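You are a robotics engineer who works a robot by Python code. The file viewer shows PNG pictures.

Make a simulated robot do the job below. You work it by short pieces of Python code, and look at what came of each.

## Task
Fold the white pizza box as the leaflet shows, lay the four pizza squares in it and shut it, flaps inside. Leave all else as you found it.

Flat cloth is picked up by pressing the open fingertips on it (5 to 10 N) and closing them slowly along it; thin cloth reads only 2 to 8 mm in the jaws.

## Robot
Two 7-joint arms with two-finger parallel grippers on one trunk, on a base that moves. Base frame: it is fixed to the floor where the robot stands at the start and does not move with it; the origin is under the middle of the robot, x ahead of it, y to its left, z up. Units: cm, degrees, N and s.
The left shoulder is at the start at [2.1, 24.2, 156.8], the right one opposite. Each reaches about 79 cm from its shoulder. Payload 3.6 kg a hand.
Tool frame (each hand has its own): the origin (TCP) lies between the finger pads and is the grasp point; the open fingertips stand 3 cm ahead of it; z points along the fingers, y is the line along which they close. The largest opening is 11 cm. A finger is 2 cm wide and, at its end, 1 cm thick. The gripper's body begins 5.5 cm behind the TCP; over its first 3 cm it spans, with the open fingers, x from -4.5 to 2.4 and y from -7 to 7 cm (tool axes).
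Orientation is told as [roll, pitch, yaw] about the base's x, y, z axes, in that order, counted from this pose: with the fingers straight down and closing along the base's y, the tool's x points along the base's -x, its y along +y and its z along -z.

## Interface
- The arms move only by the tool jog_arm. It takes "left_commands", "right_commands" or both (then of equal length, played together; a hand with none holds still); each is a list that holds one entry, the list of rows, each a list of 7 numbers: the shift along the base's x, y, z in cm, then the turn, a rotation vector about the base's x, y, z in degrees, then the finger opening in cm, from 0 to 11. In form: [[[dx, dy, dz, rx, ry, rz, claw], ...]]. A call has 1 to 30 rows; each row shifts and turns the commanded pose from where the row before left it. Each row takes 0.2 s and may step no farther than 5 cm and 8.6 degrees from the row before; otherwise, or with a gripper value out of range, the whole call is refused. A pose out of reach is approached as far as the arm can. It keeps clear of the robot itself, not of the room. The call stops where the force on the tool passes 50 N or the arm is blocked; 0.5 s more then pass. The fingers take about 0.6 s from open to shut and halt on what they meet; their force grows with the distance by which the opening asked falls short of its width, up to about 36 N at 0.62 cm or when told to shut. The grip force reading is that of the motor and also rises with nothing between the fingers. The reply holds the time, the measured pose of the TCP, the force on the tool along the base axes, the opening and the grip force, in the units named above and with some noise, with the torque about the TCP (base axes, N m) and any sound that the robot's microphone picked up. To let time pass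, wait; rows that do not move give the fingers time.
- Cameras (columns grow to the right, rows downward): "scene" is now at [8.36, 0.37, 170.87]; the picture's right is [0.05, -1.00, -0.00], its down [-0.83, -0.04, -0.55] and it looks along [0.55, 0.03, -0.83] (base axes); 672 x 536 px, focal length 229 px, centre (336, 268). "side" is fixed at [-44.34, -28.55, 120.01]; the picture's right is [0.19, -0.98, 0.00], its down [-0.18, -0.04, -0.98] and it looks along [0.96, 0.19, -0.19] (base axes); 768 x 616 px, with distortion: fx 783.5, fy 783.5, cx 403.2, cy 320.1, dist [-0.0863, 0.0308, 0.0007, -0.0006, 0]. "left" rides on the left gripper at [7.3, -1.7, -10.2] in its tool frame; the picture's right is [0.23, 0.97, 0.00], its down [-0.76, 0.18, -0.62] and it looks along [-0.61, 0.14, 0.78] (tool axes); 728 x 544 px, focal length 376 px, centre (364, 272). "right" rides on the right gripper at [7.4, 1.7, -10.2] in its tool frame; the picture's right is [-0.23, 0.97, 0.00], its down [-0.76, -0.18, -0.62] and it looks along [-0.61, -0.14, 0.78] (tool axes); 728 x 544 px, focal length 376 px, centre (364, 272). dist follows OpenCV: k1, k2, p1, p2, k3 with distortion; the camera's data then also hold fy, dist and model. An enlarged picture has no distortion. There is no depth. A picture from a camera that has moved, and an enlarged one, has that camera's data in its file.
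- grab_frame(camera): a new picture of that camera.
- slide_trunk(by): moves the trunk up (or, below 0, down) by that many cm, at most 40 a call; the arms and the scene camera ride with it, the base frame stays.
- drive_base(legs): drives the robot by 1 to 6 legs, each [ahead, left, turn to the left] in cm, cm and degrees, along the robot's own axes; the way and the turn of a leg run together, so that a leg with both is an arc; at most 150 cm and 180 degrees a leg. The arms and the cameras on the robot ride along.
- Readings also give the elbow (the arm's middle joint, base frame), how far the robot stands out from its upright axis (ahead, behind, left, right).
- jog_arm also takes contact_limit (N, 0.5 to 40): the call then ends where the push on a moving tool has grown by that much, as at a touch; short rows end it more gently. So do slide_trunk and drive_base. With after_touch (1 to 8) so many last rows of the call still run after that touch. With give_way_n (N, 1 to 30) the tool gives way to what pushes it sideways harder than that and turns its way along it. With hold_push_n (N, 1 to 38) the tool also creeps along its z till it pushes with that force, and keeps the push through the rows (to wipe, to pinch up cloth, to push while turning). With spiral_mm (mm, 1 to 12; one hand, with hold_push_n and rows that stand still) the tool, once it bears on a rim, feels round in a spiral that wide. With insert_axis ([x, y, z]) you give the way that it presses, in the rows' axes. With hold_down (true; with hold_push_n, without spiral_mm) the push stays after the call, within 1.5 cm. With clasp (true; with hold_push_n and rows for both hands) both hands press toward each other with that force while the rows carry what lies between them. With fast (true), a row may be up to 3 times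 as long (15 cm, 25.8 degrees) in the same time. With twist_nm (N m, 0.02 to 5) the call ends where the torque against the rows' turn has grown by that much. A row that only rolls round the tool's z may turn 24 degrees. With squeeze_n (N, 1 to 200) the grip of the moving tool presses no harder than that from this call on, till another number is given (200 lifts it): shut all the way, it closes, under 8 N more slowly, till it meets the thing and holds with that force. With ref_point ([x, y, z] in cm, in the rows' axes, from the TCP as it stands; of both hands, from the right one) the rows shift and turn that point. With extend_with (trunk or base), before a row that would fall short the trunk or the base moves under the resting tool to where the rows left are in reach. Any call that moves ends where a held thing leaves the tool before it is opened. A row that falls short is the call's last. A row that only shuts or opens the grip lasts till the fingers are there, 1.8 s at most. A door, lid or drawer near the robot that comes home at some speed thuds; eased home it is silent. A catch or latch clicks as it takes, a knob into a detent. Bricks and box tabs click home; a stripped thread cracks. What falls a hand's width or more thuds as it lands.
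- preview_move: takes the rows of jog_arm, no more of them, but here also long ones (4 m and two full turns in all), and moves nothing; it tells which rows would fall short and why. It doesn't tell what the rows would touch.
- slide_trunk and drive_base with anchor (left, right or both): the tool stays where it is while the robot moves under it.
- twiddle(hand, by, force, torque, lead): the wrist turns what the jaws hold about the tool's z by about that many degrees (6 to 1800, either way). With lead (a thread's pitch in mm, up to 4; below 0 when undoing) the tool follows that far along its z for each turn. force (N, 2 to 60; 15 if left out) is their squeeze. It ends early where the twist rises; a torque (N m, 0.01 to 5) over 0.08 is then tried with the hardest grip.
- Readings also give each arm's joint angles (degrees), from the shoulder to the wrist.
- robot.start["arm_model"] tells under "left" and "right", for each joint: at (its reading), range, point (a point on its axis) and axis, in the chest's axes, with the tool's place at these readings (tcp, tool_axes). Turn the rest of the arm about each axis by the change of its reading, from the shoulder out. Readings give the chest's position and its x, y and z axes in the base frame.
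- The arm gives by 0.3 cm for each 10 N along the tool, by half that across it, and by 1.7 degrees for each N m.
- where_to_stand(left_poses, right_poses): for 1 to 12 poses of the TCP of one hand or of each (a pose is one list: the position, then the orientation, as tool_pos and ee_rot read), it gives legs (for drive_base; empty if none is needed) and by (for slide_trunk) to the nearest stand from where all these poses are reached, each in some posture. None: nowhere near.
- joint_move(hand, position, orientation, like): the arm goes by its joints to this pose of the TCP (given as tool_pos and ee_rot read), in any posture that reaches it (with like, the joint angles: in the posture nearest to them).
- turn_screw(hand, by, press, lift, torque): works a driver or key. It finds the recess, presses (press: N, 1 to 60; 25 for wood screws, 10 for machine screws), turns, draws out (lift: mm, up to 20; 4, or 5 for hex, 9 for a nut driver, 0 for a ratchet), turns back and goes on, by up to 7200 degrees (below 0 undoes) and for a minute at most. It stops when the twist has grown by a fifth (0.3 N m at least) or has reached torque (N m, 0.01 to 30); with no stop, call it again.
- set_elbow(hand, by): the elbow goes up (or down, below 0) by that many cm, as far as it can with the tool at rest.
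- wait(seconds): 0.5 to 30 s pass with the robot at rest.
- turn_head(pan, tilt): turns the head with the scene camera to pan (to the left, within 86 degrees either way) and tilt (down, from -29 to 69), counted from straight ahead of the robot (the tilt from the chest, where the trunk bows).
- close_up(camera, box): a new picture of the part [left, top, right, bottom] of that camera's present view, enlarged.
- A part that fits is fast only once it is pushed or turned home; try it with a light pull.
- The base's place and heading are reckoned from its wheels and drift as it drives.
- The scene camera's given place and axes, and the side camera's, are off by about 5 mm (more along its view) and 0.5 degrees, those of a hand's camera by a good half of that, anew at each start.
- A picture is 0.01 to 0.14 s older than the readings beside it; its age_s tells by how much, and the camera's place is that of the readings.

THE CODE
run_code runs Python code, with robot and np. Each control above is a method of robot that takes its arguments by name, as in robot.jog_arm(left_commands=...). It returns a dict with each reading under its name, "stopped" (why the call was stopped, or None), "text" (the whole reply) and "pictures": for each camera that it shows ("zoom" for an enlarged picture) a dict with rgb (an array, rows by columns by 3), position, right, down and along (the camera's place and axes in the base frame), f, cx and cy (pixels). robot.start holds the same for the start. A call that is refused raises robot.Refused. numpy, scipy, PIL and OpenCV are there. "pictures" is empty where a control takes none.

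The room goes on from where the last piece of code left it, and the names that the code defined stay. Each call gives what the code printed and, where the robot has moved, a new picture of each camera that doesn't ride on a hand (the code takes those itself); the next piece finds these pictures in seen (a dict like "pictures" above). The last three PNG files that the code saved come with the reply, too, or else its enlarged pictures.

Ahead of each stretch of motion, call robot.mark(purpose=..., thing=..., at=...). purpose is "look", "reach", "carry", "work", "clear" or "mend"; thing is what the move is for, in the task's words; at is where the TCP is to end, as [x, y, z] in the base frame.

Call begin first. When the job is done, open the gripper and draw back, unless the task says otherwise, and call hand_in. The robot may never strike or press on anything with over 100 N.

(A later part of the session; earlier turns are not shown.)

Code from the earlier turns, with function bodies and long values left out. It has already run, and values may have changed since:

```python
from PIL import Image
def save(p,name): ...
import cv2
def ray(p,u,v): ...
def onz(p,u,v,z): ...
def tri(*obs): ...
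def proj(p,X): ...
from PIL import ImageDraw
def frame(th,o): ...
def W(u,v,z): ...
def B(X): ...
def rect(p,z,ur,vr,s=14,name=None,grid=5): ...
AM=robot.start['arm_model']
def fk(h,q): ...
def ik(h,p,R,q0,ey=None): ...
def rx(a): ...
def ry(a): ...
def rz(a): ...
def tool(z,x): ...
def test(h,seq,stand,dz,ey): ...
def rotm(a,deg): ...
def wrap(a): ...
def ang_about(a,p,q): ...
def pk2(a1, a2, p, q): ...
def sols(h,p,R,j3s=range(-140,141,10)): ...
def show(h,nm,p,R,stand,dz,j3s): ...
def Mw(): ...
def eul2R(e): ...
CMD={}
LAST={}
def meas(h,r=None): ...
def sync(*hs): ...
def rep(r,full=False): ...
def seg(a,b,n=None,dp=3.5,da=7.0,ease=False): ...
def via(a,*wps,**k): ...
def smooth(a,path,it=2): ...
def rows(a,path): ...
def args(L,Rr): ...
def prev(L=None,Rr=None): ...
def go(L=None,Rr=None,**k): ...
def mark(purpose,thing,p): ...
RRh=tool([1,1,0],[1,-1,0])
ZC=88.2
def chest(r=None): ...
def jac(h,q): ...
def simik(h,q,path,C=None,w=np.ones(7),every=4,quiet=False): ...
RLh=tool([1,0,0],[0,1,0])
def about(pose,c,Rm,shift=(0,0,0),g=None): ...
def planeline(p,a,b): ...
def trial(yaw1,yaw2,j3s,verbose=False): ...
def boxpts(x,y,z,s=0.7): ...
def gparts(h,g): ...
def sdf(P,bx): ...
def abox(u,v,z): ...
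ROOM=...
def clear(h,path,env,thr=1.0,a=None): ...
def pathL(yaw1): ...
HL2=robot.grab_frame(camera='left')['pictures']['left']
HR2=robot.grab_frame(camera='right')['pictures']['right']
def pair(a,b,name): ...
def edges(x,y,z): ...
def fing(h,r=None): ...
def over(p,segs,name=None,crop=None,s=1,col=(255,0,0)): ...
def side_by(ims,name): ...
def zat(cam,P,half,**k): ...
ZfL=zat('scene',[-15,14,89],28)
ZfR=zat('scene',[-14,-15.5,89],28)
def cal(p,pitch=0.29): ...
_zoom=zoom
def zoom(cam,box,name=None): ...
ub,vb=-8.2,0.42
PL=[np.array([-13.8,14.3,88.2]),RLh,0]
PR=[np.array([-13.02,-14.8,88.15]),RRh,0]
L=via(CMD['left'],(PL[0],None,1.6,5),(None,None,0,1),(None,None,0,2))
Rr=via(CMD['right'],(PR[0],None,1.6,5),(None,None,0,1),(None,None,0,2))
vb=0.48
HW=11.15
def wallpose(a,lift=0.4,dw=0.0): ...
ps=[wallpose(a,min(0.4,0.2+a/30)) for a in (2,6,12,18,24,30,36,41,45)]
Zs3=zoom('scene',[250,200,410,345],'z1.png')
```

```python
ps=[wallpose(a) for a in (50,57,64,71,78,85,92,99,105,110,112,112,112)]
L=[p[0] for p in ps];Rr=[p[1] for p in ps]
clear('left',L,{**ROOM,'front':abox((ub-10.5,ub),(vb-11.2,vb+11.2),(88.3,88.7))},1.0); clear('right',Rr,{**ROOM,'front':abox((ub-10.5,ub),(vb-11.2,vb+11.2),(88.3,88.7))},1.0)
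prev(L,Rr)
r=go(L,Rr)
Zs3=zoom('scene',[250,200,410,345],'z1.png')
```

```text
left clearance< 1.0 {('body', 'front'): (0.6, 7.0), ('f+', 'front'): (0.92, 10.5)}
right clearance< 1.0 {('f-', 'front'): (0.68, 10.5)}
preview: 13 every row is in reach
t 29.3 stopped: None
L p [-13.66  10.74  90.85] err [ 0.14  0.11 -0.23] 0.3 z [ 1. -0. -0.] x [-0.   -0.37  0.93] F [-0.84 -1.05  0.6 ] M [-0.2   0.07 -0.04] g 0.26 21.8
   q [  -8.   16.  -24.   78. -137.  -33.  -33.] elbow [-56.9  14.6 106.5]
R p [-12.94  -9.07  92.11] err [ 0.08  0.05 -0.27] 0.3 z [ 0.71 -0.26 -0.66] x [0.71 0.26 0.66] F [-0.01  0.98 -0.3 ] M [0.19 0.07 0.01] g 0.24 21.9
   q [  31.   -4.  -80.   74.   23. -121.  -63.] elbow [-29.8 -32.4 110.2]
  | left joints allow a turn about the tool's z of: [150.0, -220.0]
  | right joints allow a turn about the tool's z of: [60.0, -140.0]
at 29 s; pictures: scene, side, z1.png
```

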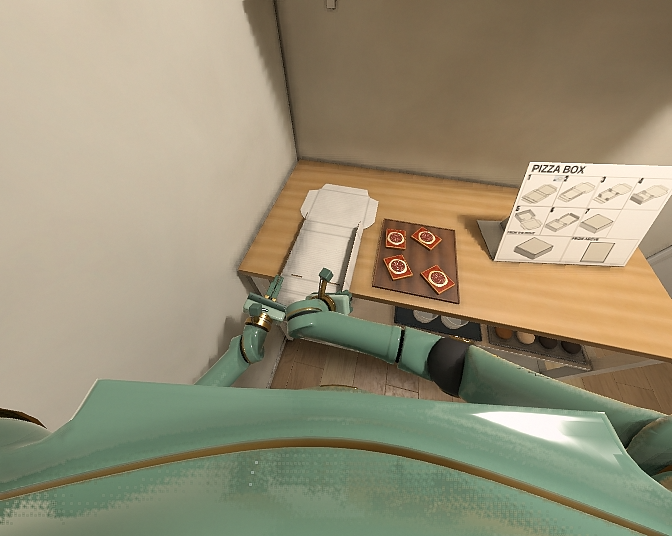

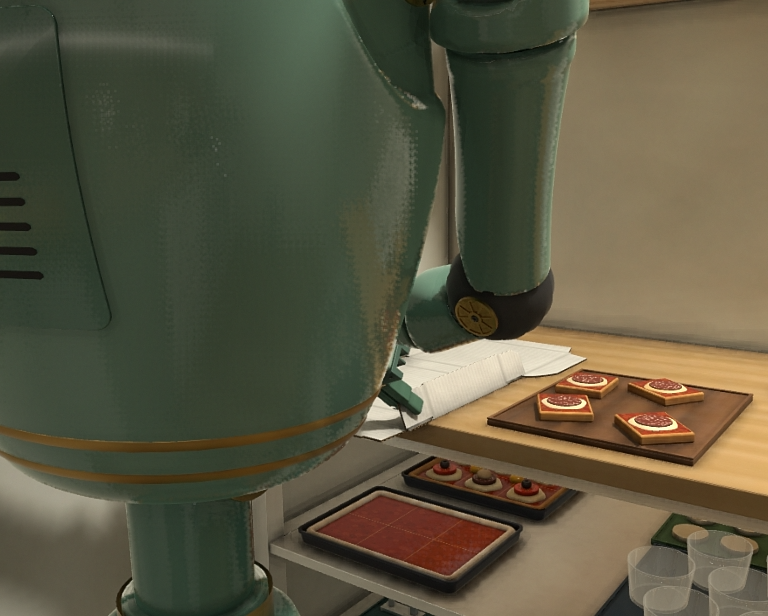

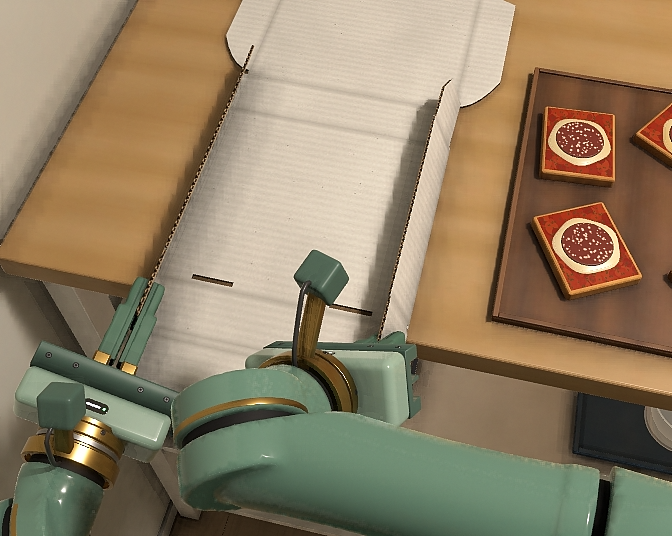

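```python
def hingeM():
    out=[]
    for h,s in (('left',1),('right',-1)):
        p,R=meas(h); F=Mw().T@np.array(LAST[h+'_contact_force']); M=Mw().T@np.array(LAST[h+'_moment'])
        c=np.array([ub,vb+s*HW,88.45]); out.append(-s*(M+np.cross((p-c)/100,F))[0])
    print('hinge moments',np.round(out,3))
hingeM()
ps=[wallpose(a) for a in (108,102,97,95,95,95,95)]
r=go([p[0] for p in ps],[p[1] for p in ps]); hingeM()
```

```text
hinge moments [0.18 0.15]
t 30.8 stopped: None
L p [-13.61  11.43  91.1 ] err [ 0.19  0.03 -0.16] 0.2 z [ 1.  0. -0.] x [ 0.   -0.09  1.  ] F [-0.46  1.   -0.1 ] M [-0.07  0.    0.02] g 0.21 21.9
   q [  -7.   18.  -26.   78. -131.  -34.  -19.] elbow [-56.3  16.  107. ]
R p [-12.96 -10.33  92.58] err [ 0.06 -0.02 -0.08] 0.2 z [ 0.71 -0.06 -0.71] x [0.71 0.06 0.7 ] F [ 0.06 -0.85  0.5 ] M [ 0.06  0.08 -0.1 ] g 0.21 21.3
   q [  32.    7.  -81.   88.   21. -110.  -57.] elbow [-28.5 -37.8 109.8]
  | left joints allow a turn about the tool's z of: [170.0, -200.0]
  | right joints allow a turn about the tool's z of: [120.0, -160.0]
hinge moments [0.09 0.1 ]
at 31 s; pictures: scene, side
```

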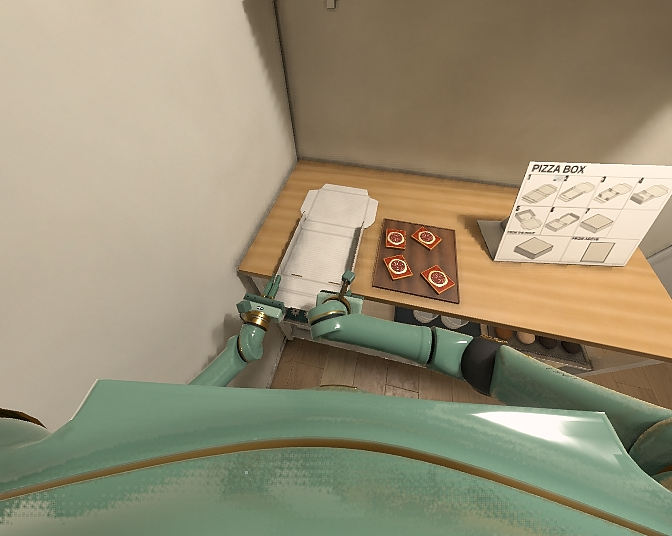

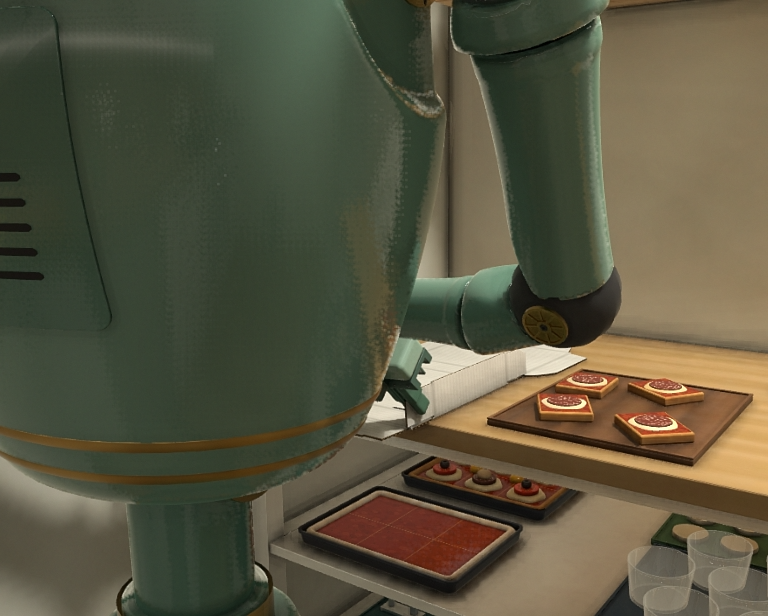

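```python
for i in range(3):
    r=robot.wait(seconds=1.5); LAST.update({k:v for k,v in r.items() if k!='pictures'}); hingeM()
print(r['text'])
Zs3=zoom('scene',[250,200,410,345],'z1.png')
```

```text
hinge moments [0.13 0.1 ]
hinge moments [0.13 0.08]
hinge moments [0.07 0.12]
time: 35.3
left_tool_pos: [56.08, 8.84, 91.09]
left_ee_rot: [-88.9, 85.0, 66.5]
left_contact_force: [0.2, 0.7, -0.3]
left_mean force: [0.48, 0.79, -0.51]
left_moment: [-0.02, 0.07, 0.06]
left_grip_width: 0.21
left_grip_force: 21.6
left_joint angles: [-6.9, 18.4, -25.8, 78.6, -131.0, -34.2, -19.5]
left_elbow: [19.23, 30.92, 106.95]
right_tool_pos: [47.49, -11.16, 92.59]
right_ee_rot: [6.7, 44.7, 159.9]
right_contact_force: [-0.4, -1.0, -0.5]
right_mean force: [-0.17, -0.63, -0.2]
right_moment: [0.09, 0.0, -0.03]
right_grip_width: 0.21
right_grip_force: 21.6
right_joint angles: [31.7, 6.8, -81.0, 88.6, 21.0, -110.0, -57.1]
right_elbow: [21.41, -29.42, 109.89]
trunk travel left (down, up): [-48.2, 28.1]
robot x, y, heading: [9.25, -0.8, -14.8]
stands out: [45.9, 32.4, 40.0, 31.0]
chest position: [10.77, -0.71, 136.82]
chest axes: [[0.9671, -0.2519, -0.0342], [0.2521, 0.9677, -0.0001], [0.0331, -0.0085, 0.9994]]
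head pan, tilt: [3.1, 56.6]
at 35 s; pictures: scene, side, z1.png
```

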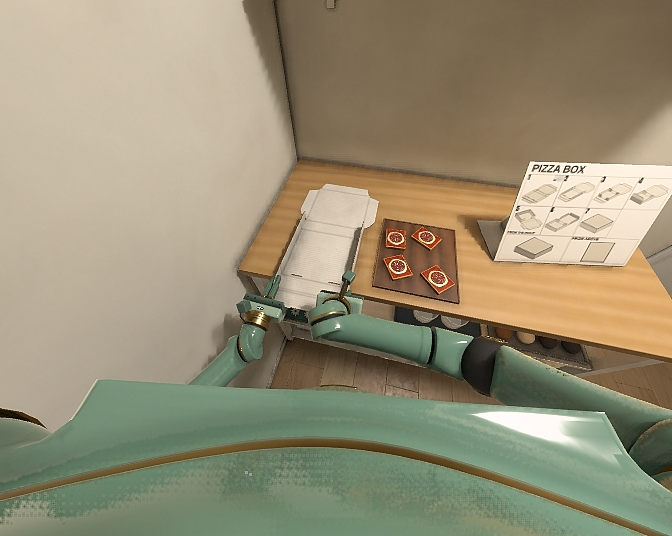

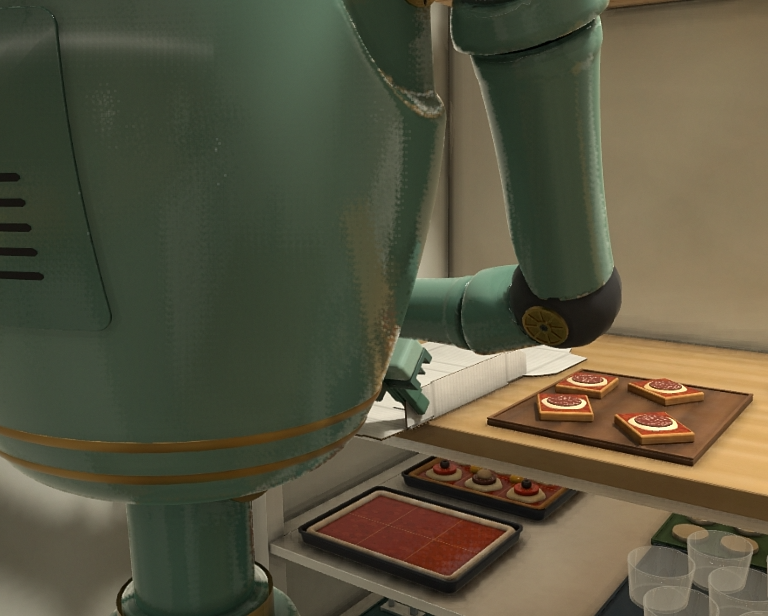

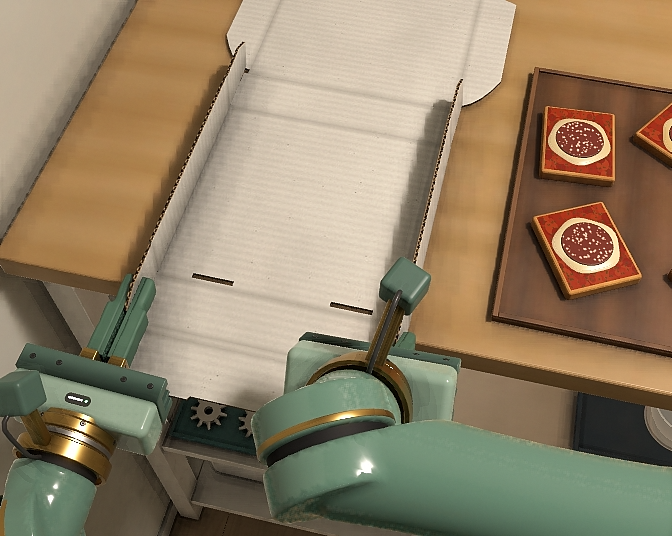

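```python
D=dict(hw=11.15,L=19.8,wall=4.75,ear=5.85,fw=5.0,sp=0.6,iw=4.6,bw=5.05,lid=19.0,lhw=10.65,fl=4.0,ff=4.0)
def T(R=np.eye(3),t=(0,0,0)):
    M=np.eye(4);M[:3,:3]=R;M[:3,3]=t;return M
def panels(o,yaw=0,pitch=0,wl=0,wr=0,efl=0,efr=0,ebl=0,ebr=0,f1=0,f2=0,f3=0,bw=0,lid=0,ll=0,lr=0,lf=0,roll=0):
    d=D;hw=d['hw'];T0=T(rz(yaw)@ry(-pitch)@rx(roll),o);P={}
    P['base']=(T0,[(0,-hw),(d['L'],-hw),(d['L'],hw),(0,hw)])
    for s,n,w,ef,eb in ((1,'L',wl,efl,ebl),(-1,'R',wr,efr,ebr)):
        Tw=T0@T(rx(s*w),(0,s*hw,0)); P['wall'+n]=(Tw,[(0,0),(d['L'],0),(d['L'],s*d['wall']),(0,s*d['wall'])])
        e=d['ear']
        P['earF'+n]=(Tw@T(ry(ef)),[(0,s*.3),(-e,s*.3),(-e,s*3.55),(-e+2,s*4.58),(0,s*4.58)])
        P['earB'+n]=(Tw@T(ry(-eb),(d['L'],0,0)),[(0,s*.3),(e,s*.3),(e,s*3.55),(e-2,s*4.58),(0,s*4.58)])
    T1=T0@T(ry(f1)); P['front']=(T1,[(0,-11.3),(-d['fw'],-11.3),(-d['fw'],11.3),(0,11.3)])
    T2=T1@T(ry(f2),(-d['fw'],0,0)); P['spine']=(T2,[(0,-10.85),(-d['sp'],-10.85),(-d['sp'],10.85),(0,10.85)])
    i=d['iw'];T3=T2@T(ry(f3),(-d['sp'],0,0)); P['inner']=(T3,[(0,-10.85),(-i,-10.55),(-i,-7.8),(-i-.3,-7.65),(-i-.3,-4.55),(-i,-4.4),(-i,4.4),(-i-.3,4.55),(-i-.3,7.65),(-i,7.8),(-i,10.55),(0,10.85)])
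    Tb=T0@T(ry(-bw),(d['L'],0,0)); P['back']=(Tb,[(0,-11.1),(d['bw'],-11.1),(d['bw'],11.1),(0,11.1)])
    Tl=Tb@T(ry(-lid),(d['bw'],0,0)); w=d['lhw']; P['lid']=(Tl,[(0,-w),(d['lid'],-w),(d['lid'],w),(0,w)])
    for s,n,a in ((1,'L',ll),(-1,'R',lr)):
        P['flap'+n]=(Tl@T(rx(s*a),(0,s*w,0)),[(0.6,0),(0.9,s*1),(1.7,s*2),(3.1,s*3),(4.9,s*d['fl']),(16.8,s*d['fl']),(18.3,0)])
    P['flapF']=(Tl@T(ry(-lf),(d['lid'],0,0)),[(0,-10.1),(d['ff'],-9),(d['ff'],9),(0,10.1)])
    return P
def ppts(P,n): M,poly=P[n]; return [(M@[a,b,0,1])[:3] for a,b in poly]
def psegs(P,names=None,col=(255,0,0)):
    out=[]
    for n in names or P:
        q=ppts(P,n); out+=[(q[i],q[(i+1)%len(q)],col) for i in range(len(q))]
    return out
def pboxes(P):
    E={}
    for n,(M,poly) in P.items():
        a=np.array(poly,float);lo=a.min(0);hi=a.max(0)
        E[n]=((M@[*((lo+hi)/2),0,1])[:3],M[:3,:3],np.array([*((hi-lo)/2),0.15]))
    return E
P=panels([ub+.1,vb,88.4],pitch=-0.7,wl=95,wr=95)
over(Zs3,psegs(P)+psegs(panels([ub+.1,vb,88.4],pitch=-0.7,wl=85,wr=85),['wallL','wallR'],(0,0,255)),'o.png',s=1.8)
from scipy.spatial import cKDTree
def handgap(L,Rr):
    best=(99,)
    for k,(a,b) in enumerate(zip(L,Rr)):
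        A={n:p@a[1].T+a[0] for n,p in gparts('left',a[2]).items()};Bq={n:p@b[1].T+b[0] for n,p in gparts('right',b[2]).items()}
        for n,pa in A.items():
            t=cKDTree(pa)
            for m,pb in Bq.items():
                d=t.query(pb)[0].min()
                if d<best[0]: best=(round(float(d),2),k,n,m)
    print('hand gap',best)
ps=[wallpose(a) for a in (101,108,115,122,128,132,134)]
L=[p[0] for p in ps];Rr=[p[1] for p in ps]; handgap(L,Rr); prev(L,Rr)
o=simik('right',LAST['right_joint angles'],Rr,every=3);o=simik('left',LAST['left_joint angles'],L,every=3)
```

```text
hand gap (0.13, 6, 'cam', 'wrist')
preview: 7 right hand would fall short: row 6 (row 6: the arm would meet the robot's body; short by 0.3 cm and 4.0 degrees; the last pose is in reach with the trunk moved by -5.0 cm; with extend_with the robot looks for a place from which the rows are in reach)
right 2 [  32.   -5.  -80.   72.   24. -124.  -63.] [-30.1 -31.4 110.3]
right 5 [  33.  -17.  -82.   50.   25. -128.  -68.] [-31.4 -25.4 112.2]
right 6 [  34.  -18.  -83.   47.   25. -128.  -68.] [-31.7 -24.6 112.5]
left 2 [  -8.   15.  -23.   79. -138.  -33.  -37.] [-57.   14.5 106.4]
left 5 [  -9.   13.  -21.   77. -143.  -33.  -51.] [-57.   13.2 106.1]
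left 6 [  -9.   13.  -21.   77. -144.  -33.  -52.] [-57.   13.  106.1]
at 35 s; pictures: scene, side, o.png
```

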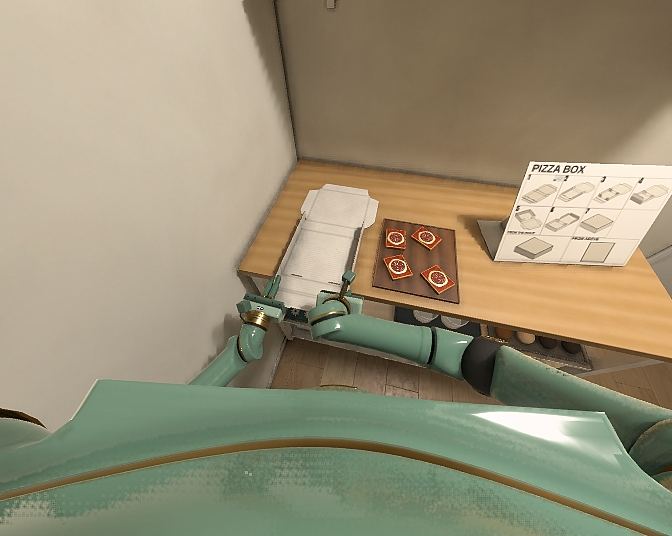

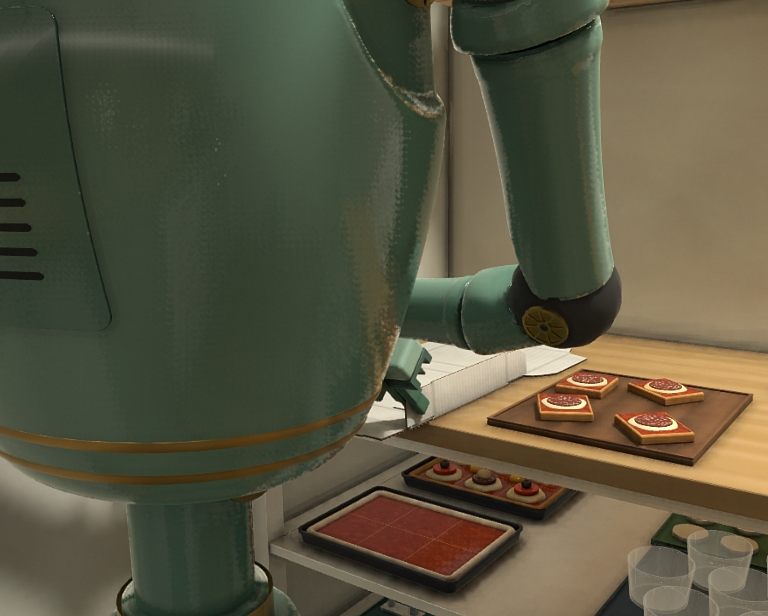

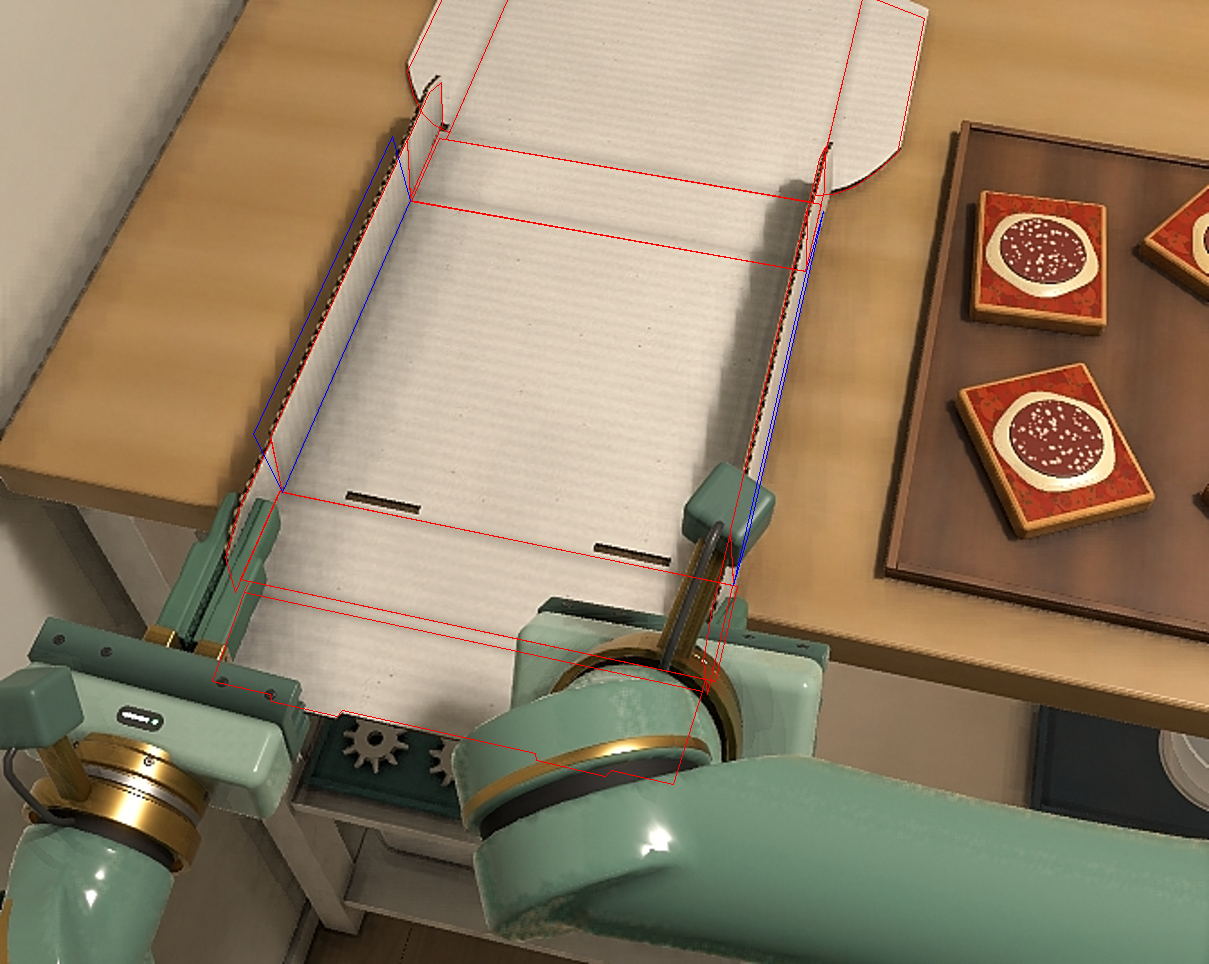

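```python
def wp2(al,ar,sv=0,lift=0.4):
    return (about(PL,[0,vb+HW,PL[0][2]],rx(al),[0,sv,lift]),about(PR,[0,vb-HW,PR[0][2]],rx(-ar),[0,sv,lift]))
seq=[(100,95,0),(107,95,0),(114,95,0),(121,95,0),(127,95,0),(130,95,0),(130,95,0),(124,97,-.1),(116,101,-.3),(108,107,-.5),(100,114,-.8),(92,121,-1.1),(86,127,-1.3),(84,130,-1.4),(84,130,-1.4),(85,124,-1.4),(86,116,-1.4),(87,108,-1.4),(88,100,-1.4),(88,93,-1.4),(88,88,-1.4),(88,88,-1.4),(88,88,-1.4)]
ps=[wp2(*s) for s in seq]; L=[p[0] for p in ps];Rr=[p[1] for p in ps]
handgap(L,Rr); prev(L,Rr)
```

```text
hand gap (3.64, 13, 'wrist', 'wrist')
preview: 23 every row is in reach
at 35 s; pictures: scene, side
```

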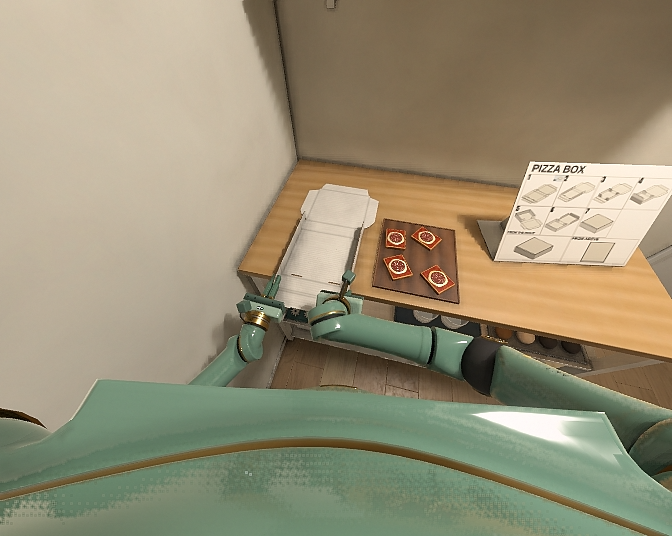

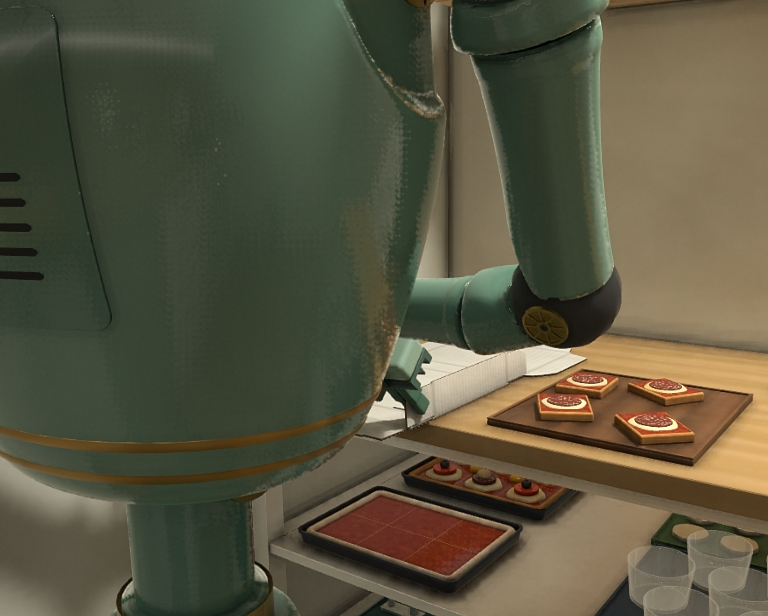

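```python
mark('work','pizza box side walls',L[-1][0])
for a,b in ((0,7),(7,15),(15,23)):
    r=go(L[a:b],Rr[a:b]); vb=0.48+seq[b-1][2]; hingeM()
    if r['stopped']: break
Zs3=zoom('scene',[250,200,410,345],'z1.png')
```

```text
t 37.4 stopped: None
L p [-13.69   9.88  90.39] err [ 0.11 -0.03 -0.26] 0.4 z [ 1.    0.   -0.01] x [ 0.01 -0.64  0.77] F [ 0.43  2.18 -0.6 ] M [-0.12  0.14  0.18] g 0.21 22.3
   q [  -8.   14.  -23.   77. -138.  -33.  -52.] elbow [-56.5  14.3 106.3]
R p [-12.9  -10.31  92.55] err [ 0.12 -0.   -0.11] 0.2 z [ 0.71 -0.06 -0.71] x [0.71 0.06 0.7 ] F [-0.54 -1.46 -1.  ] M [ 0.03  0.01 -0.11] g 0.21 21.6
   q [  32.    7.  -81.   89.   21. -110.  -57.] elbow [-29.  -37.9 109.9]
  | left joints allow a turn about the tool's z of: [130.0, -230.0]
  | right joints allow a turn about the tool's z of: [120.0, -160.0]
hinge moments [0.15 0.08]
t 39.6 stopped: None
L p [-13.79  10.53  91.08] err [ 0.01  0.02 -0.18] 0.3 z [ 1.  0. -0.] x [0.   0.11 0.99] F [ 0.49  1.33 -2.2 ] M [-0.05  0.18  0.02] g 0.21 21.6
   q [  -6.   20.  -30.   79. -123.  -36.  -13.] elbow [-56.3  16.7 106.8]
R p [-12.95  -9.42  91.6 ] err [ 0.07 -0.01 -0.11] 0.2 z [ 0.71 -0.45 -0.54] x [0.71 0.45 0.54] F [ 0.6   0.61 -0.5 ] M [ 0.14 -0.1  -0.01] g 0.25 21.3
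   q [  35.  -12.  -86.   58.   32. -131.  -63.] elbow [-29.6 -27.8 111.9]
  | left joints allow a turn about the tool's z of: [180.0, -190.0]
  | right joints allow a turn about the tool's z of: [0.0, -130.0]
hinge moments [0.09 0.1 ]
t 41.3 stopped: None
L p [-13.78  10.39  91.16] err [ 0.02  0.07 -0.11] 0.2 z [ 1. -0. -0.] x [0.   0.03 1.  ] F [ 0.47  0.88 -0.9 ] M [ 0.01 -0.05  0.09] g 0.21 21.8
   q [  -6.   20.  -30.   79. -124.  -36.  -17.] elbow [-56.3  16.6 106.9]
R p [-12.94 -12.17  92.69] err [0.08 0.04 0.01] 0.2 z [ 0.71  0.03 -0.71] x [ 0.71 -0.02  0.7 ] F [-0.76 -1.45  0.  ] M [-0.01  0.11 -0.1 ] g 0.24 21.8
   q [  36.   14.  -88.   95.   23. -105.  -49.] elbow [-26.4 -40.9 111.2]
  | left joints allow a turn about the tool's z of: [170.0, -190.0]
  | right joints allow a turn about the tool's z of: [160.0, -170.0]
hinge moments [0.01 0.06]
at 41 s; pictures: scene, side, z1.png
```

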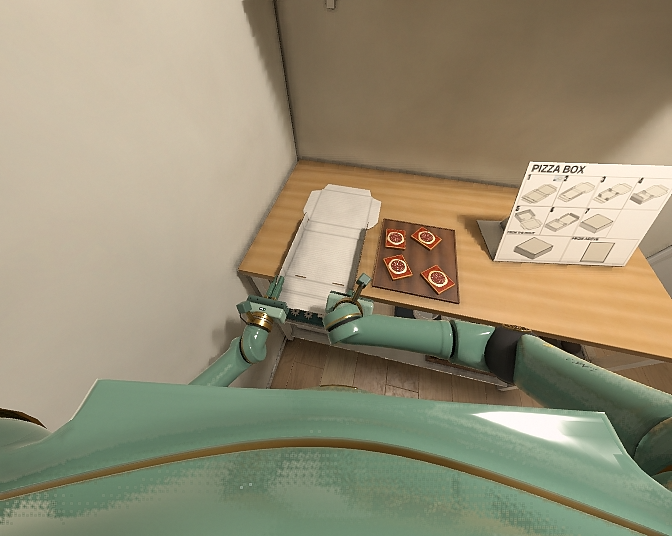

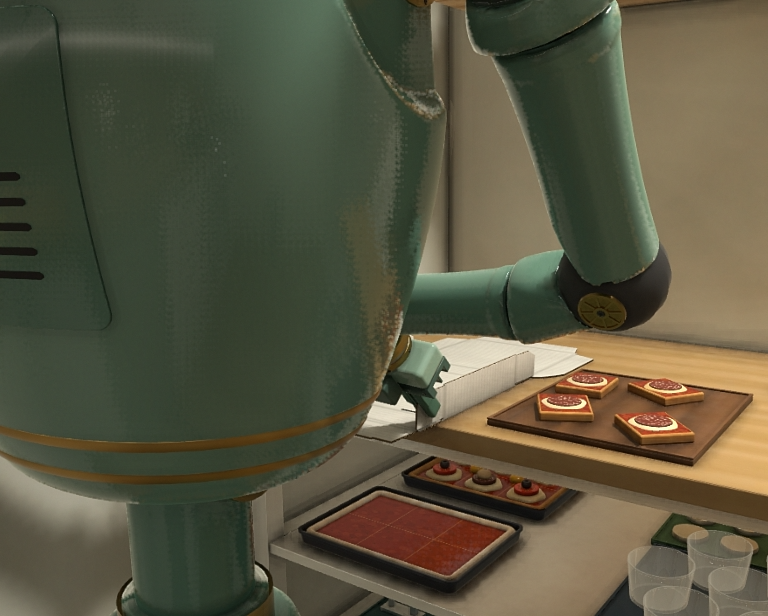

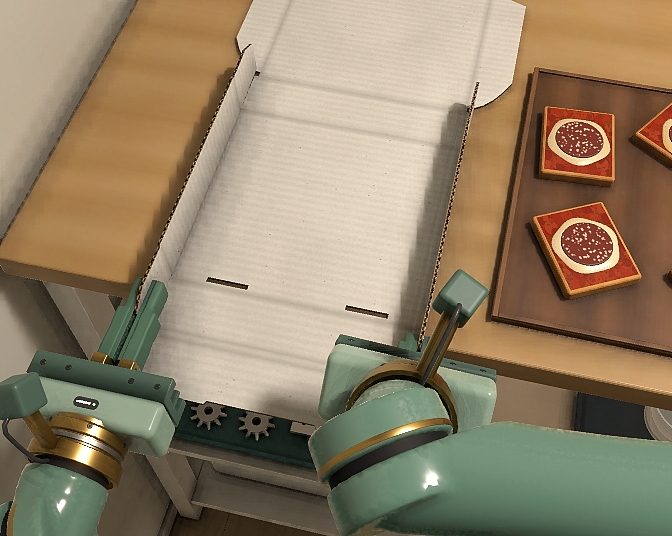

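```python
vb=-0.92; ub=-8.15; ZB=88.05
def earpose(s,front,ang,lean=8,r=2.5,z=92.65,g=0,ub_=None,vb_=None):
    u0=(ub if ub_ is None else ub_)+(0 if front else D['L']); v0=(vb if vb_ is None else vb_)+s*D['hw']; d=-1 if front else 1
    R=tool([d*np.sin(np.radians(lean)),0,-np.cos(np.radians(lean))],[-d,0,0])
    return about([np.array([u0+d*r,v0,z]),R,g],[u0,v0,0],rz(-d*s*ang))
def upL(yaw,g=4):
    a=CMD['left']; w=wp2(89,89,-1.4,0.05)[0]; e=earpose(1,True,0,g=g)
    p=via(a,(w[0],w[1],0,2),(None,None,g,2))
    q=via(p[-1],([-13.6,vb+11.15-.3,92.2],rz(yaw)@ry(25)@w[1],g,5),([-12.6,vb+11.15-.3,93.0],rz(yaw)@ry(55)@w[1],g,5),(e[0],e[1],g,7))
    return p+smooth(p[-1],q)
def upR(g=4):
    a=CMD['right']; w=wp2(89,89,-1.4,0.05)[1]; e=earpose(-1,True,0,g=g)
    p=via(a,(w[0],w[1],0,2),(None,None,g,2))
    return p+via(p[-1],(e[0],e[1],g,14),ease=True)
Rr=upR(); tw=[8*i for i in range(1,17)]
for yaw in (10,16,22):
    L=upL(yaw); print('yaw',yaw)
    o=simik('left',LAST['left_joint angles'],L+[earpose(1,True,a) for a in tw],every=4)
o=simik('right',LAST['right_joint angles'],Rr+[earpose(-1,True,a) for a in tw],every=4)
```

```text
yaw 10
left 3 [  -8.   18.  -28.   83. -124.  -33.  -23.] [-57.1  15.5 106.7]
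left 7 [ -15.  -19.   10.   98. -141.   19.  -66.] [-57.1  -2.6 107.5]
left 11 [  -2.  -39.   28.  106. -193.   53.  -60.] [-48.8 -10.2 111.6]
left 15 [  14.  -38.   31.  100. -231.   85.  -60.] [-42.3  -8.6 112.4]
left 19 [  30.  -30.   33.   80. -257.  113.  -68.] [-35.7  -3.7 113.4]
left 23 [  35.  -29.   36.   73. -261.  119.  -47.] [-33.8  -2.5 114.4]
left 27 [  36.  -30.   39.   73. -258.  116.  -14.] [-33.5  -3.1 115. ]
left 31 [  37.  -32.   42.   73. -254.  110.   19.] [-33.2  -3.6 115.6]
left 35 [  38.  -33.   46.   73. -252.  103.   52.] [-32.8  -4.1 116.1]
left 36 [  39.  -34.   46.   74. -251.  101.   61.] [-32.8  -4.3 116.3]
yaw 16
left 3 [  -8.   18.  -28.   83. -124.  -33.  -23.] [-57.1  15.5 106.7]
left 7 [ -14.  -25.   14.   97. -140.   16.  -70.] [-55.9  -5.3 108.5]
left 11 [   4.  -48.   38.  105. -194.   47.  -64.] [-46.  -13.1 114.7]
left 15 [  22.  -47.   45.  100. -234.   76.  -61.] [-39.8 -11.4 116. ]
left 19 [  36.  -37.   47.   80. -263.  103.  -68.] [-33.9  -6.1 116.4]
left 23 [  41.  -35.   50.   73. -268.  110.  -48.] [-32.3  -4.5 116.9]
left 27 [  41.  -35.   51.   73. -264.  109.  -16.] [-32.1  -4.7 117.2]
left 31 [  42.  -36.   53.   73. -259.  105.   17.] [-31.9  -4.9 117.6]
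left 35 [  43.  -37.   55.   73. -256.   98.   51.] [-31.8  -5.2 117.9]
left 36 [  43.  -37.   56.   74. -255.   96.   59.] [-31.7  -5.2 118. ]
yaw 22
left 3 [  -8.   18.  -28.   83. -124.  -33.  -23.] [-57.1  15.5 106.7]
left 7 [ -13.  -30.   16.   97. -137.   13.  -75.] [-54.8  -7.4 109.5]
left 11 [  13.  -55.   51.  104. -193.   40.  -68.] [-43.4 -14.9 117.7]
left 15 [  32.  -53.   60.  100. -237.   67.  -61.] [-37.4 -12.9 119.4]
left 19 [  45.  -42.   62.   80. -268.   94.  -68.] [-32.1  -7.5 119.3]
left 23 [  48.  -38.   64.   73. -273.  102.  -47.] [-30.8  -5.7 119.5]
left 27 [  48.  -39.   64.   73. -269.  101.  -16.] [-30.7  -5.7 119.7]
left 31 [  48.  -39.   65.   73. -264.   98.   16.] [-30.6  -5.8 119.8]
left 35 [  49.  -39.   66.   73. -260.   92.   49.] [-30.6  -5.9 120. ]
left 36 [  49.  -39.   66.   74. -259.   91.   58.] [-30.6  -6.  120. ]
right 3 [  36.   15.  -89.   94.   22. -103.  -49.] [-26.6 -41.9 111.2]
right 7 [  39.   15.  -84.   94.   37. -102.  -57.] [-25.2 -41.8 112.2]
right 11 [  43.   14.  -76.   88.   61. -102.  -68.] [-23.3 -40.6 113.8]
right 15 [  46.   10.  -70.   76.   81. -106.  -77.] [-21.9 -38.3 115.2]
right 19 [  47.    8.  -68.   71.   85. -106.  -65.] [-21.8 -37.3 115.4]
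right 23 [  45.    8.  -65.   71.   81. -102.  -37.] [-22.2 -37.2 114.9]
right 27 [ 44.   7. -63.  71.  75. -99.  -7.] [-22.8 -37.  114.4]
right 31 [ 42.   6. -60.  71.  68. -98.  24.] [-23.4 -36.7 113.9]
right 33 [ 41.   6. -58.  71.  65. -99.  39.] [-23.8 -36.5 113.5]
at 41 s; pictures: none, as the robot has not moved
```

```python
def fkj(h,q):
    m=AM[h]; R=np.eye(3); t=np.zeros(3); pts=[];axs=[]
    for i in range(7):
        p=np.array(m['point'][i]); a=np.array(m['axis'][i]); a=a/np.linalg.norm(a)
        pts.append(R@p+t); axs.append(R@a)
        Ri=cv2.Rodrigues(a*np.radians(q[i]-m['at'][i]))[0]
        t=R@(p-Ri@p)+t; R=R@Ri
    P=R@np.array(m['tcp'])+t; axs=np.array(axs); pts=np.array(pts)
    return P,R@np.array(m['tool_axes']).T,pts,np.vstack([np.radians(np.cross(axs,P-pts)).T,axs.T])
def simik(h,q,path,C=None,every=4,quiet=False,sub=4):
    c,Rc=C or chest(); q=np.array(q,float); out=[]
    for k,(p,R,g) in enumerate(path):
        pt=Rc.T@(p-c); Rt=Rc.T@R
        for it in range(sub+1):
            pp,RR,pts,J=fkj(h,q); e=np.r_[pt-pp,np.degrees(cv2.Rodrigues(Rt@RR.T)[0][:,0])]
            q=q+(J.T@np.linalg.solve(J@J.T+1e-4*np.eye(6),e))/max(1,sub-it)
        el=Rc@fkj(h,q)[2][3]+c; out.append((q.copy(),el))
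        if not quiet and (k%every==every-1 or k==len(path)-1): print(h,k,q.round(0),el.round(1))
    return out
def upL(y1,y2,y3,du=0,dz=0,g=4.5):
    a=CMD['left']; w=wp2(89,89,-1.4,0.05)[0]; e=earpose(1,True,0,g=g); v=vb+11.15
    p=via(a,(w[0],w[1],0,1),(None,None,g,1))
    q=via(p[-1],([-13.8+du*.5,v-y1/40,91.6+dz*.5],rz(y1)@ry(15)@w[1],g,3),([-13.6+du,v-y2/40,92.4+dz],rz(y2)@ry(35)@w[1],g,3),([-12.6+du*.5,v-y3/40,93.0+dz],rz(y3)@ry(60)@w[1],g,4),(e[0],e[1],g,6))
    return p+q
c,Rc=chest(); res=[]
starts=[(q,Rc@el+c) for q,el,ok in sols('left',Rc.T@(CMD['left'][0]-c),Rc.T@CMD['left'][1],[-30,-35,-40,-45]) if q[5]<0]
for q,el in starts:
    print('start',q.round(0),el.round(1))
    for ys in [(0,0,0),(-5,0,0),(0,5,5),(0,10,10),(0,10,20),(4,8,8),(5,15,15),(-5,10,15)]:
        o=simik('left',q,upL(*ys),quiet=True); E=np.array([e for _,e in o]); Q=np.array([x for x,_ in o])
        print('  ',ys,E[::2,1].round(0),'end',Q[-1].round(0),'min|j6|',np.abs(Q[:,5]).min().round(0))
```

```text
start [  -6.   20.  -30.   79. -123.  -36.  -18.] [-56.4  16.6 106.9]
   (0, 0, 0) [16. 15.  9.  0. -2. -1.  1.  3.  6.] end [  27.   -8.   -0.   73. -238.  135.  -58.] min|j6| 3.0
   (-5, 0, 0) [16. 16. 14.  2. -0.  0.  3.  5.  7.] end [  28.   -4.   -6.   73. -232.  136.  -55.] min|j6| 1.0
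   (0, 5, 5) [16. 15.  9. -2. -5. -5. -4. -1.  1.] end [  28.  -16.   13.   73. -250.  131.  -65.] min|j6| 3.0
   (0, 10, 10) [16. 15.  9. -4. -8. -9. -7. -5. -2.] end [  31.  -24.   25.   73. -259.  124.  -68.] min|j6| 3.0
   (0, 10, 20) [ 16.  15.   9.  -4.  -9. -11. -10.  -7.  -4.] end [  35.  -29.   36.   73. -264.  117.  -70.] min|j6| 3.0
   (4, 8, 8) [16. 14.  6. -5. -8. -8. -7. -5. -2.] end [  31.  -24.   25.   73. -258.  124.  -68.] min|j6| 3.0
   (5, 15, 15) [ 16.  14.   5.  -8. -12. -12. -11.  -8.  -5.] end [  37.  -31.   41.   73. -266.  114.  -70.] min|j6| 3.0
   (-5, 10, 15) [16. 16. 14. -2. -8. -9. -8. -5. -2.] end [  31.  -24.   26.   73. -259.  123.  -68.] min|j6| 1.0
start [  -4.   23.  -35.   79. -115.  -40.  -21.] [-55.7  18.  107.3]
   (0, 0, 0) [17. 17.  7. -2. -4. -3. -2.  1.  3.] end [  28.  -13.    8.   73. -246.  133.  -63.] min|j6| 7.0
   (-5, 0, 0) [17. 18. 13.  0. -2. -2.  0.  3.  5.] end [  27.   -9.    1.   73. -240.  135.  -59.] min|j6| 1.0
   (0, 5, 5) [17. 17.  7. -4. -7. -7. -6. -3. -1.] end [  30.  -21.   20.   73. -255.  127.  -67.] min|j6| 7.0
   (0, 10, 10) [ 17.  17.   7.  -6. -10. -10.  -9.  -6.  -3.] end [  33.  -27.   32.   73. -262.  120.  -69.] min|j6| 7.0
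   (0, 10, 20) [ 17.  17.   7.  -6. -11. -12. -11.  -8.  -5.] end [  37.  -31.   41.   73. -266.  114.  -70.] min|j6| 7.0
   (4, 8, 8) [ 17.  16.   3.  -7. -10. -10.  -8.  -6.  -3.] end [  33.  -27.   31.   73. -262.  120.  -69.] min|j6| 9.0
   (5, 15, 15) [ 17.  16.   2.  -9. -13. -13. -11.  -9.  -6.] end [  39.  -33.   46.   73. -268.  111.  -70.] min|j6| 10.0
   (-5, 10, 15) [ 17.  18.  13.  -4.  -9. -10.  -9.  -6.  -4.] end [  33.  -27.   32.   73. -262.  120.  -69.] min|j6| 1.0
start [  -2.   25.  -40.   79. -107.  -43.  -23.] [-54.9  19.3 107.7]
   (0, 0, 0) [19. 19. 17. 23. 25. 26. 25. 24. 22.] end [  40.   21.  -48.   73.   83. -118. -116.] min|j6| 17.0
   (-5, 0, 0) [19. 19. 19. 24. 26. 27. 26. 24. 22.] end [  42.   22.  -52.   73.   85. -116. -116.] min|j6| 13.0
   (0, 5, 5) [19. 19. 17. 21. 23. 23. 22. 21. 19.] end [  35.   16.  -38.   73.   77. -125. -118.] min|j6| 17.0
   (0, 10, 10) [19. 19. 17. 20. 20. 20. 19. 17. 16.] end [  32.   10.  -27.   73.   70. -131. -121.] min|j6| 17.0
   (0, 10, 20) [19. 19. 17. 20. 19. 17. 15. 14. 13.] end [  29.    4.  -17.   73.   62. -134. -125.] min|j6| 17.0
   (4, 8, 8) [19. 18. 15. 19. 20. 20. 19. 18. 16.] end [  32.   11.  -28.   73.   71. -130. -120.] min|j6| 20.0
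   (5, 15, 15) [19. 18. 14. 16. 16. 15. 14. 12. 11.] end [  28.    1.  -12.   73.   57. -135. -128.] min|j6| 21.0
   (-5, 10, 15) [19. 19. 19. 21. 20. 19. 18. 17. 16.] end [  31.    9.  -26.   73.   69. -131. -121.] min|j6| 13.0
start [   0.   27.  -45.   79. -101.  -47.  -25.] [-54.1  20.4 108.1]
   (0, 0, 0) [20. 20. 20. 24. 27. 27. 26. 25. 23.] end [  42.   23.  -54.   73.   86. -115. -116.] min|j6| 27.0
   (-5, 0, 0) [20. 21. 22. 26. 27. 27. 27. 25. 23.] end [  44.   23.  -56.   73.   87. -113. -115.] min|j6| 23.0
   (0, 5, 5) [20. 20. 20. 23. 24. 24. 24. 22. 21.] end [  38.   19.  -44.   73.   81. -121. -116.] min|j6| 27.0
   (0, 10, 10) [20. 20. 20. 22. 22. 22. 21. 20. 18.] end [  34.   14.  -34.   73.   75. -127. -118.] min|j6| 27.0
   (0, 10, 20) [20. 20. 20. 22. 21. 19. 17. 16. 15.] end [  31.    9.  -24.   73.   68. -132. -121.] min|j6| 27.0
   (4, 8, 8) [20. 20. 19. 21. 22. 22. 21. 20. 18.] end [  35.   15.  -35.   73.   76. -126. -118.] min|j6| 31.0
   (5, 15, 15) [20. 20. 18. 18. 18. 17. 16. 15. 14.] end [  30.    6.  -20.   73.   65. -133. -123.] min|j6| 31.0
   (-5, 10, 15) [20. 21. 22. 23. 22. 21. 20. 19. 18.] end [  34.   13.  -33.   73.   74. -128. -119.] min|j6| 23.0
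at 41 s; pictures: none, as the robot has not moved
```

```python
mark('reach','pizza box front ears',earpose(1,True,0)[0])
r=robot.set_elbow(hand='left',by=1.1); rep(r)
L=upL(4,12,12); Rr=upR(4.5)
o=simik('left',LAST['left_joint angles'],L+[earpose(1,True,a) for a in tw],every=3)
P=panels([ub,vb,ZB],wl=86,wr=86); E=pboxes(P)
clear('left',L[2:],{**ROOM,**E},1.0,a=L[1]); clear('right',Rr[4:],{**ROOM,**E},1.0,a=Rr[3]); handgap(L,Rr); prev(L,Rr)
```

```text
t 42.2 stopped: None
L p [-13.71  10.3   91.26] err [ 0.09 -0.03 -0.01] 0.1 z [1. 0. 0.] x [-0.    0.03  1.  ] F [-0.62  1.81 -0.4 ] M [-0.   -0.02  0.13] g 0.21 21.8
   q [  -3.   24.  -38.   79. -110.  -42.  -22.] elbow [-55.1  18.6 107.5]
R p [-12.95 -12.2   92.66] err [ 0.07  0.02 -0.02] 0.3 z [ 0.71  0.02 -0.71] x [ 0.71 -0.02  0.7 ] F [-0.73 -1.99  0.3 ] M [ 0.03  0.15 -0.08] g 0.24 21.7
   q [  36.   13.  -88.   95.   23. -105.  -49.] elbow [-26.6 -40.9 111.1]
left 2 [  -7.   21.  -32.   87. -104.  -31.  -40.] [-57.   17.2 107.1]
left 5 [ -10.   18.  -25.   98.  -42.  -29. -105.] [-58.1  15.5 106.8]
left 8 [  -3.   19.  -29.  106.    0.  -62. -119.] [-54.5  16.8 106.8]
left 11 [   6.   15.  -24.  104.   27.  -89. -123.] [-49.7  15.5 106.6]
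left 14 [  17.    9.  -20.   93.   47. -114. -126.] [-43.5  13.8 107.5]
left 17 [  29.    3.  -15.   73.   60. -135. -126.] [-36.9  11.6 110.2]
left 20 [  28.   -1.   -9.   73.   56. -134. -106.] [-36.9   9.7 110. ]
left 23 [  27.   -5.   -4.   73.   51. -132.  -88.] [-36.9   8.  110. ]
left 26 [  27.   -8.    0.   73.   45. -128.  -70.] [-36.8   6.5 110.1]
left 29 [  27.  -11.    5.   73.   39. -122.  -52.] [-36.6   5.2 110.3]
left 32 [  27.  -13.    8.   73.   31. -117.  -34.] [-36.4   4.  110.5]
left 33 [  27.  -14.   10.   74.   29. -115.  -28.] [-36.4   3.6 110.6]
left clearance< 1.0 {('f-', 'earFL'): (0.67, 0.0), ('body', 'inner'): (0.81, 0.0)}
right clearance< 1.0 {('f-', 'earFR'): (0.75, 0.0), ('f-', 'front'): (-0.05, 0.0)}
hand gap (9.62, 10, 'body', 'body')
preview: 18 every row is in reach
at 42 s; pictures: scene, side
```

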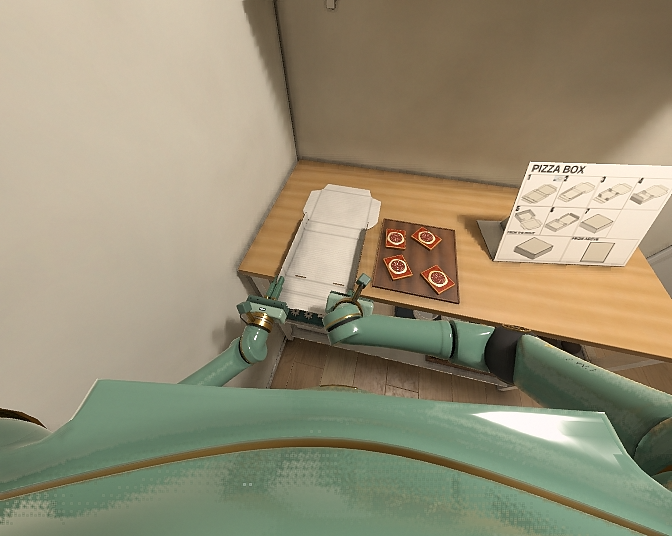

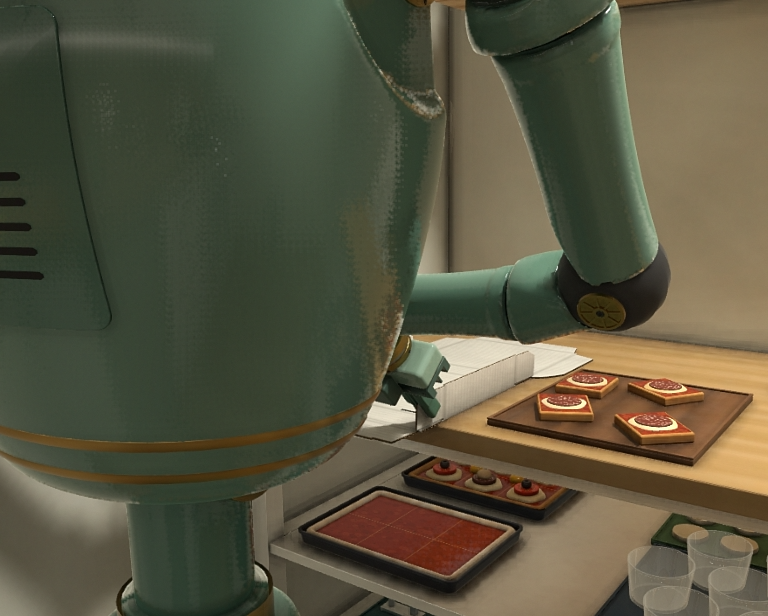

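```python
def wp2(al,ar,sv=0,lift=0.4):
    return (about(PL,[0,0.48+HW,PL[0][2]],rx(al),[0,sv,lift]),about(PR,[0,0.48-HW,PR[0][2]],rx(-ar),[0,sv,lift]))
print(wp2(89,89,-1.4,0.05)[0][0],CMD['left'][0],wp2(89,89,-1.4,0.05)[1][0],CMD['right'][0])
q0=np.array(LAST['left_joint angles'])
for ys in [(0,0,0),(0,6,8),(0,10,10),(4,8,8),(4,12,12),(8,12,12),(8,8,5)]:
    o=simik('left',q0,upL(*ys),quiet=True); E_=np.array([e for _,e in o]); Q=np.array([x for x,_ in o])
    print('  ',ys,E_[::2,1].round(0),'end',Q[-1].round(0),'min|j6|',np.abs(Q[:,5]).min().round(0))
```

```text
[-13.8   10.28  90.92] [-13.8   10.32  91.27] [-13.02 -12.14  92.33] [-13.02 -12.21  92.68]
   (0, 0, 0) [19. 18. 14. 23. 25. 25. 25. 23. 21.] end [  39.   20.  -46.   73.   82. -119. -116.] min|j6| 10.0
   (0, 6, 8) [19. 18. 14. 21. 22. 21. 20. 19. 17.] end [  33.   13.  -31.   73.   73. -128. -119.] min|j6| 10.0
   (0, 10, 10) [19. 18. 14. 19. 19. 19. 18. 17. 15.] end [  31.    9.  -24.   73.   68. -132. -122.] min|j6| 10.0
   (4, 8, 8) [19. 18. 12. 18. 19. 19. 18. 17. 15.] end [  31.    9.  -24.   73.   68. -132. -122.] min|j6| 13.0
   (4, 12, 12) [19. 18. 12. 17. 17. 16. 15. 14. 12.] end [  29.    3.  -15.   73.   60. -135. -126.] min|j6| 13.0
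   (8, 12, 12) [19. 17. 10. 15. 16. 15. 14. 13. 11.] end [  28.    1.  -12.   73.   57. -135. -128.] min|j6| 16.0
   (8, 8, 5) [19. 17. 10. 17. 19. 19. 18. 17. 15.] end [  31.    8.  -24.   73.   68. -132. -122.] min|j6| 16.0
at 42 s; pictures: none, as the robot has not moved
```

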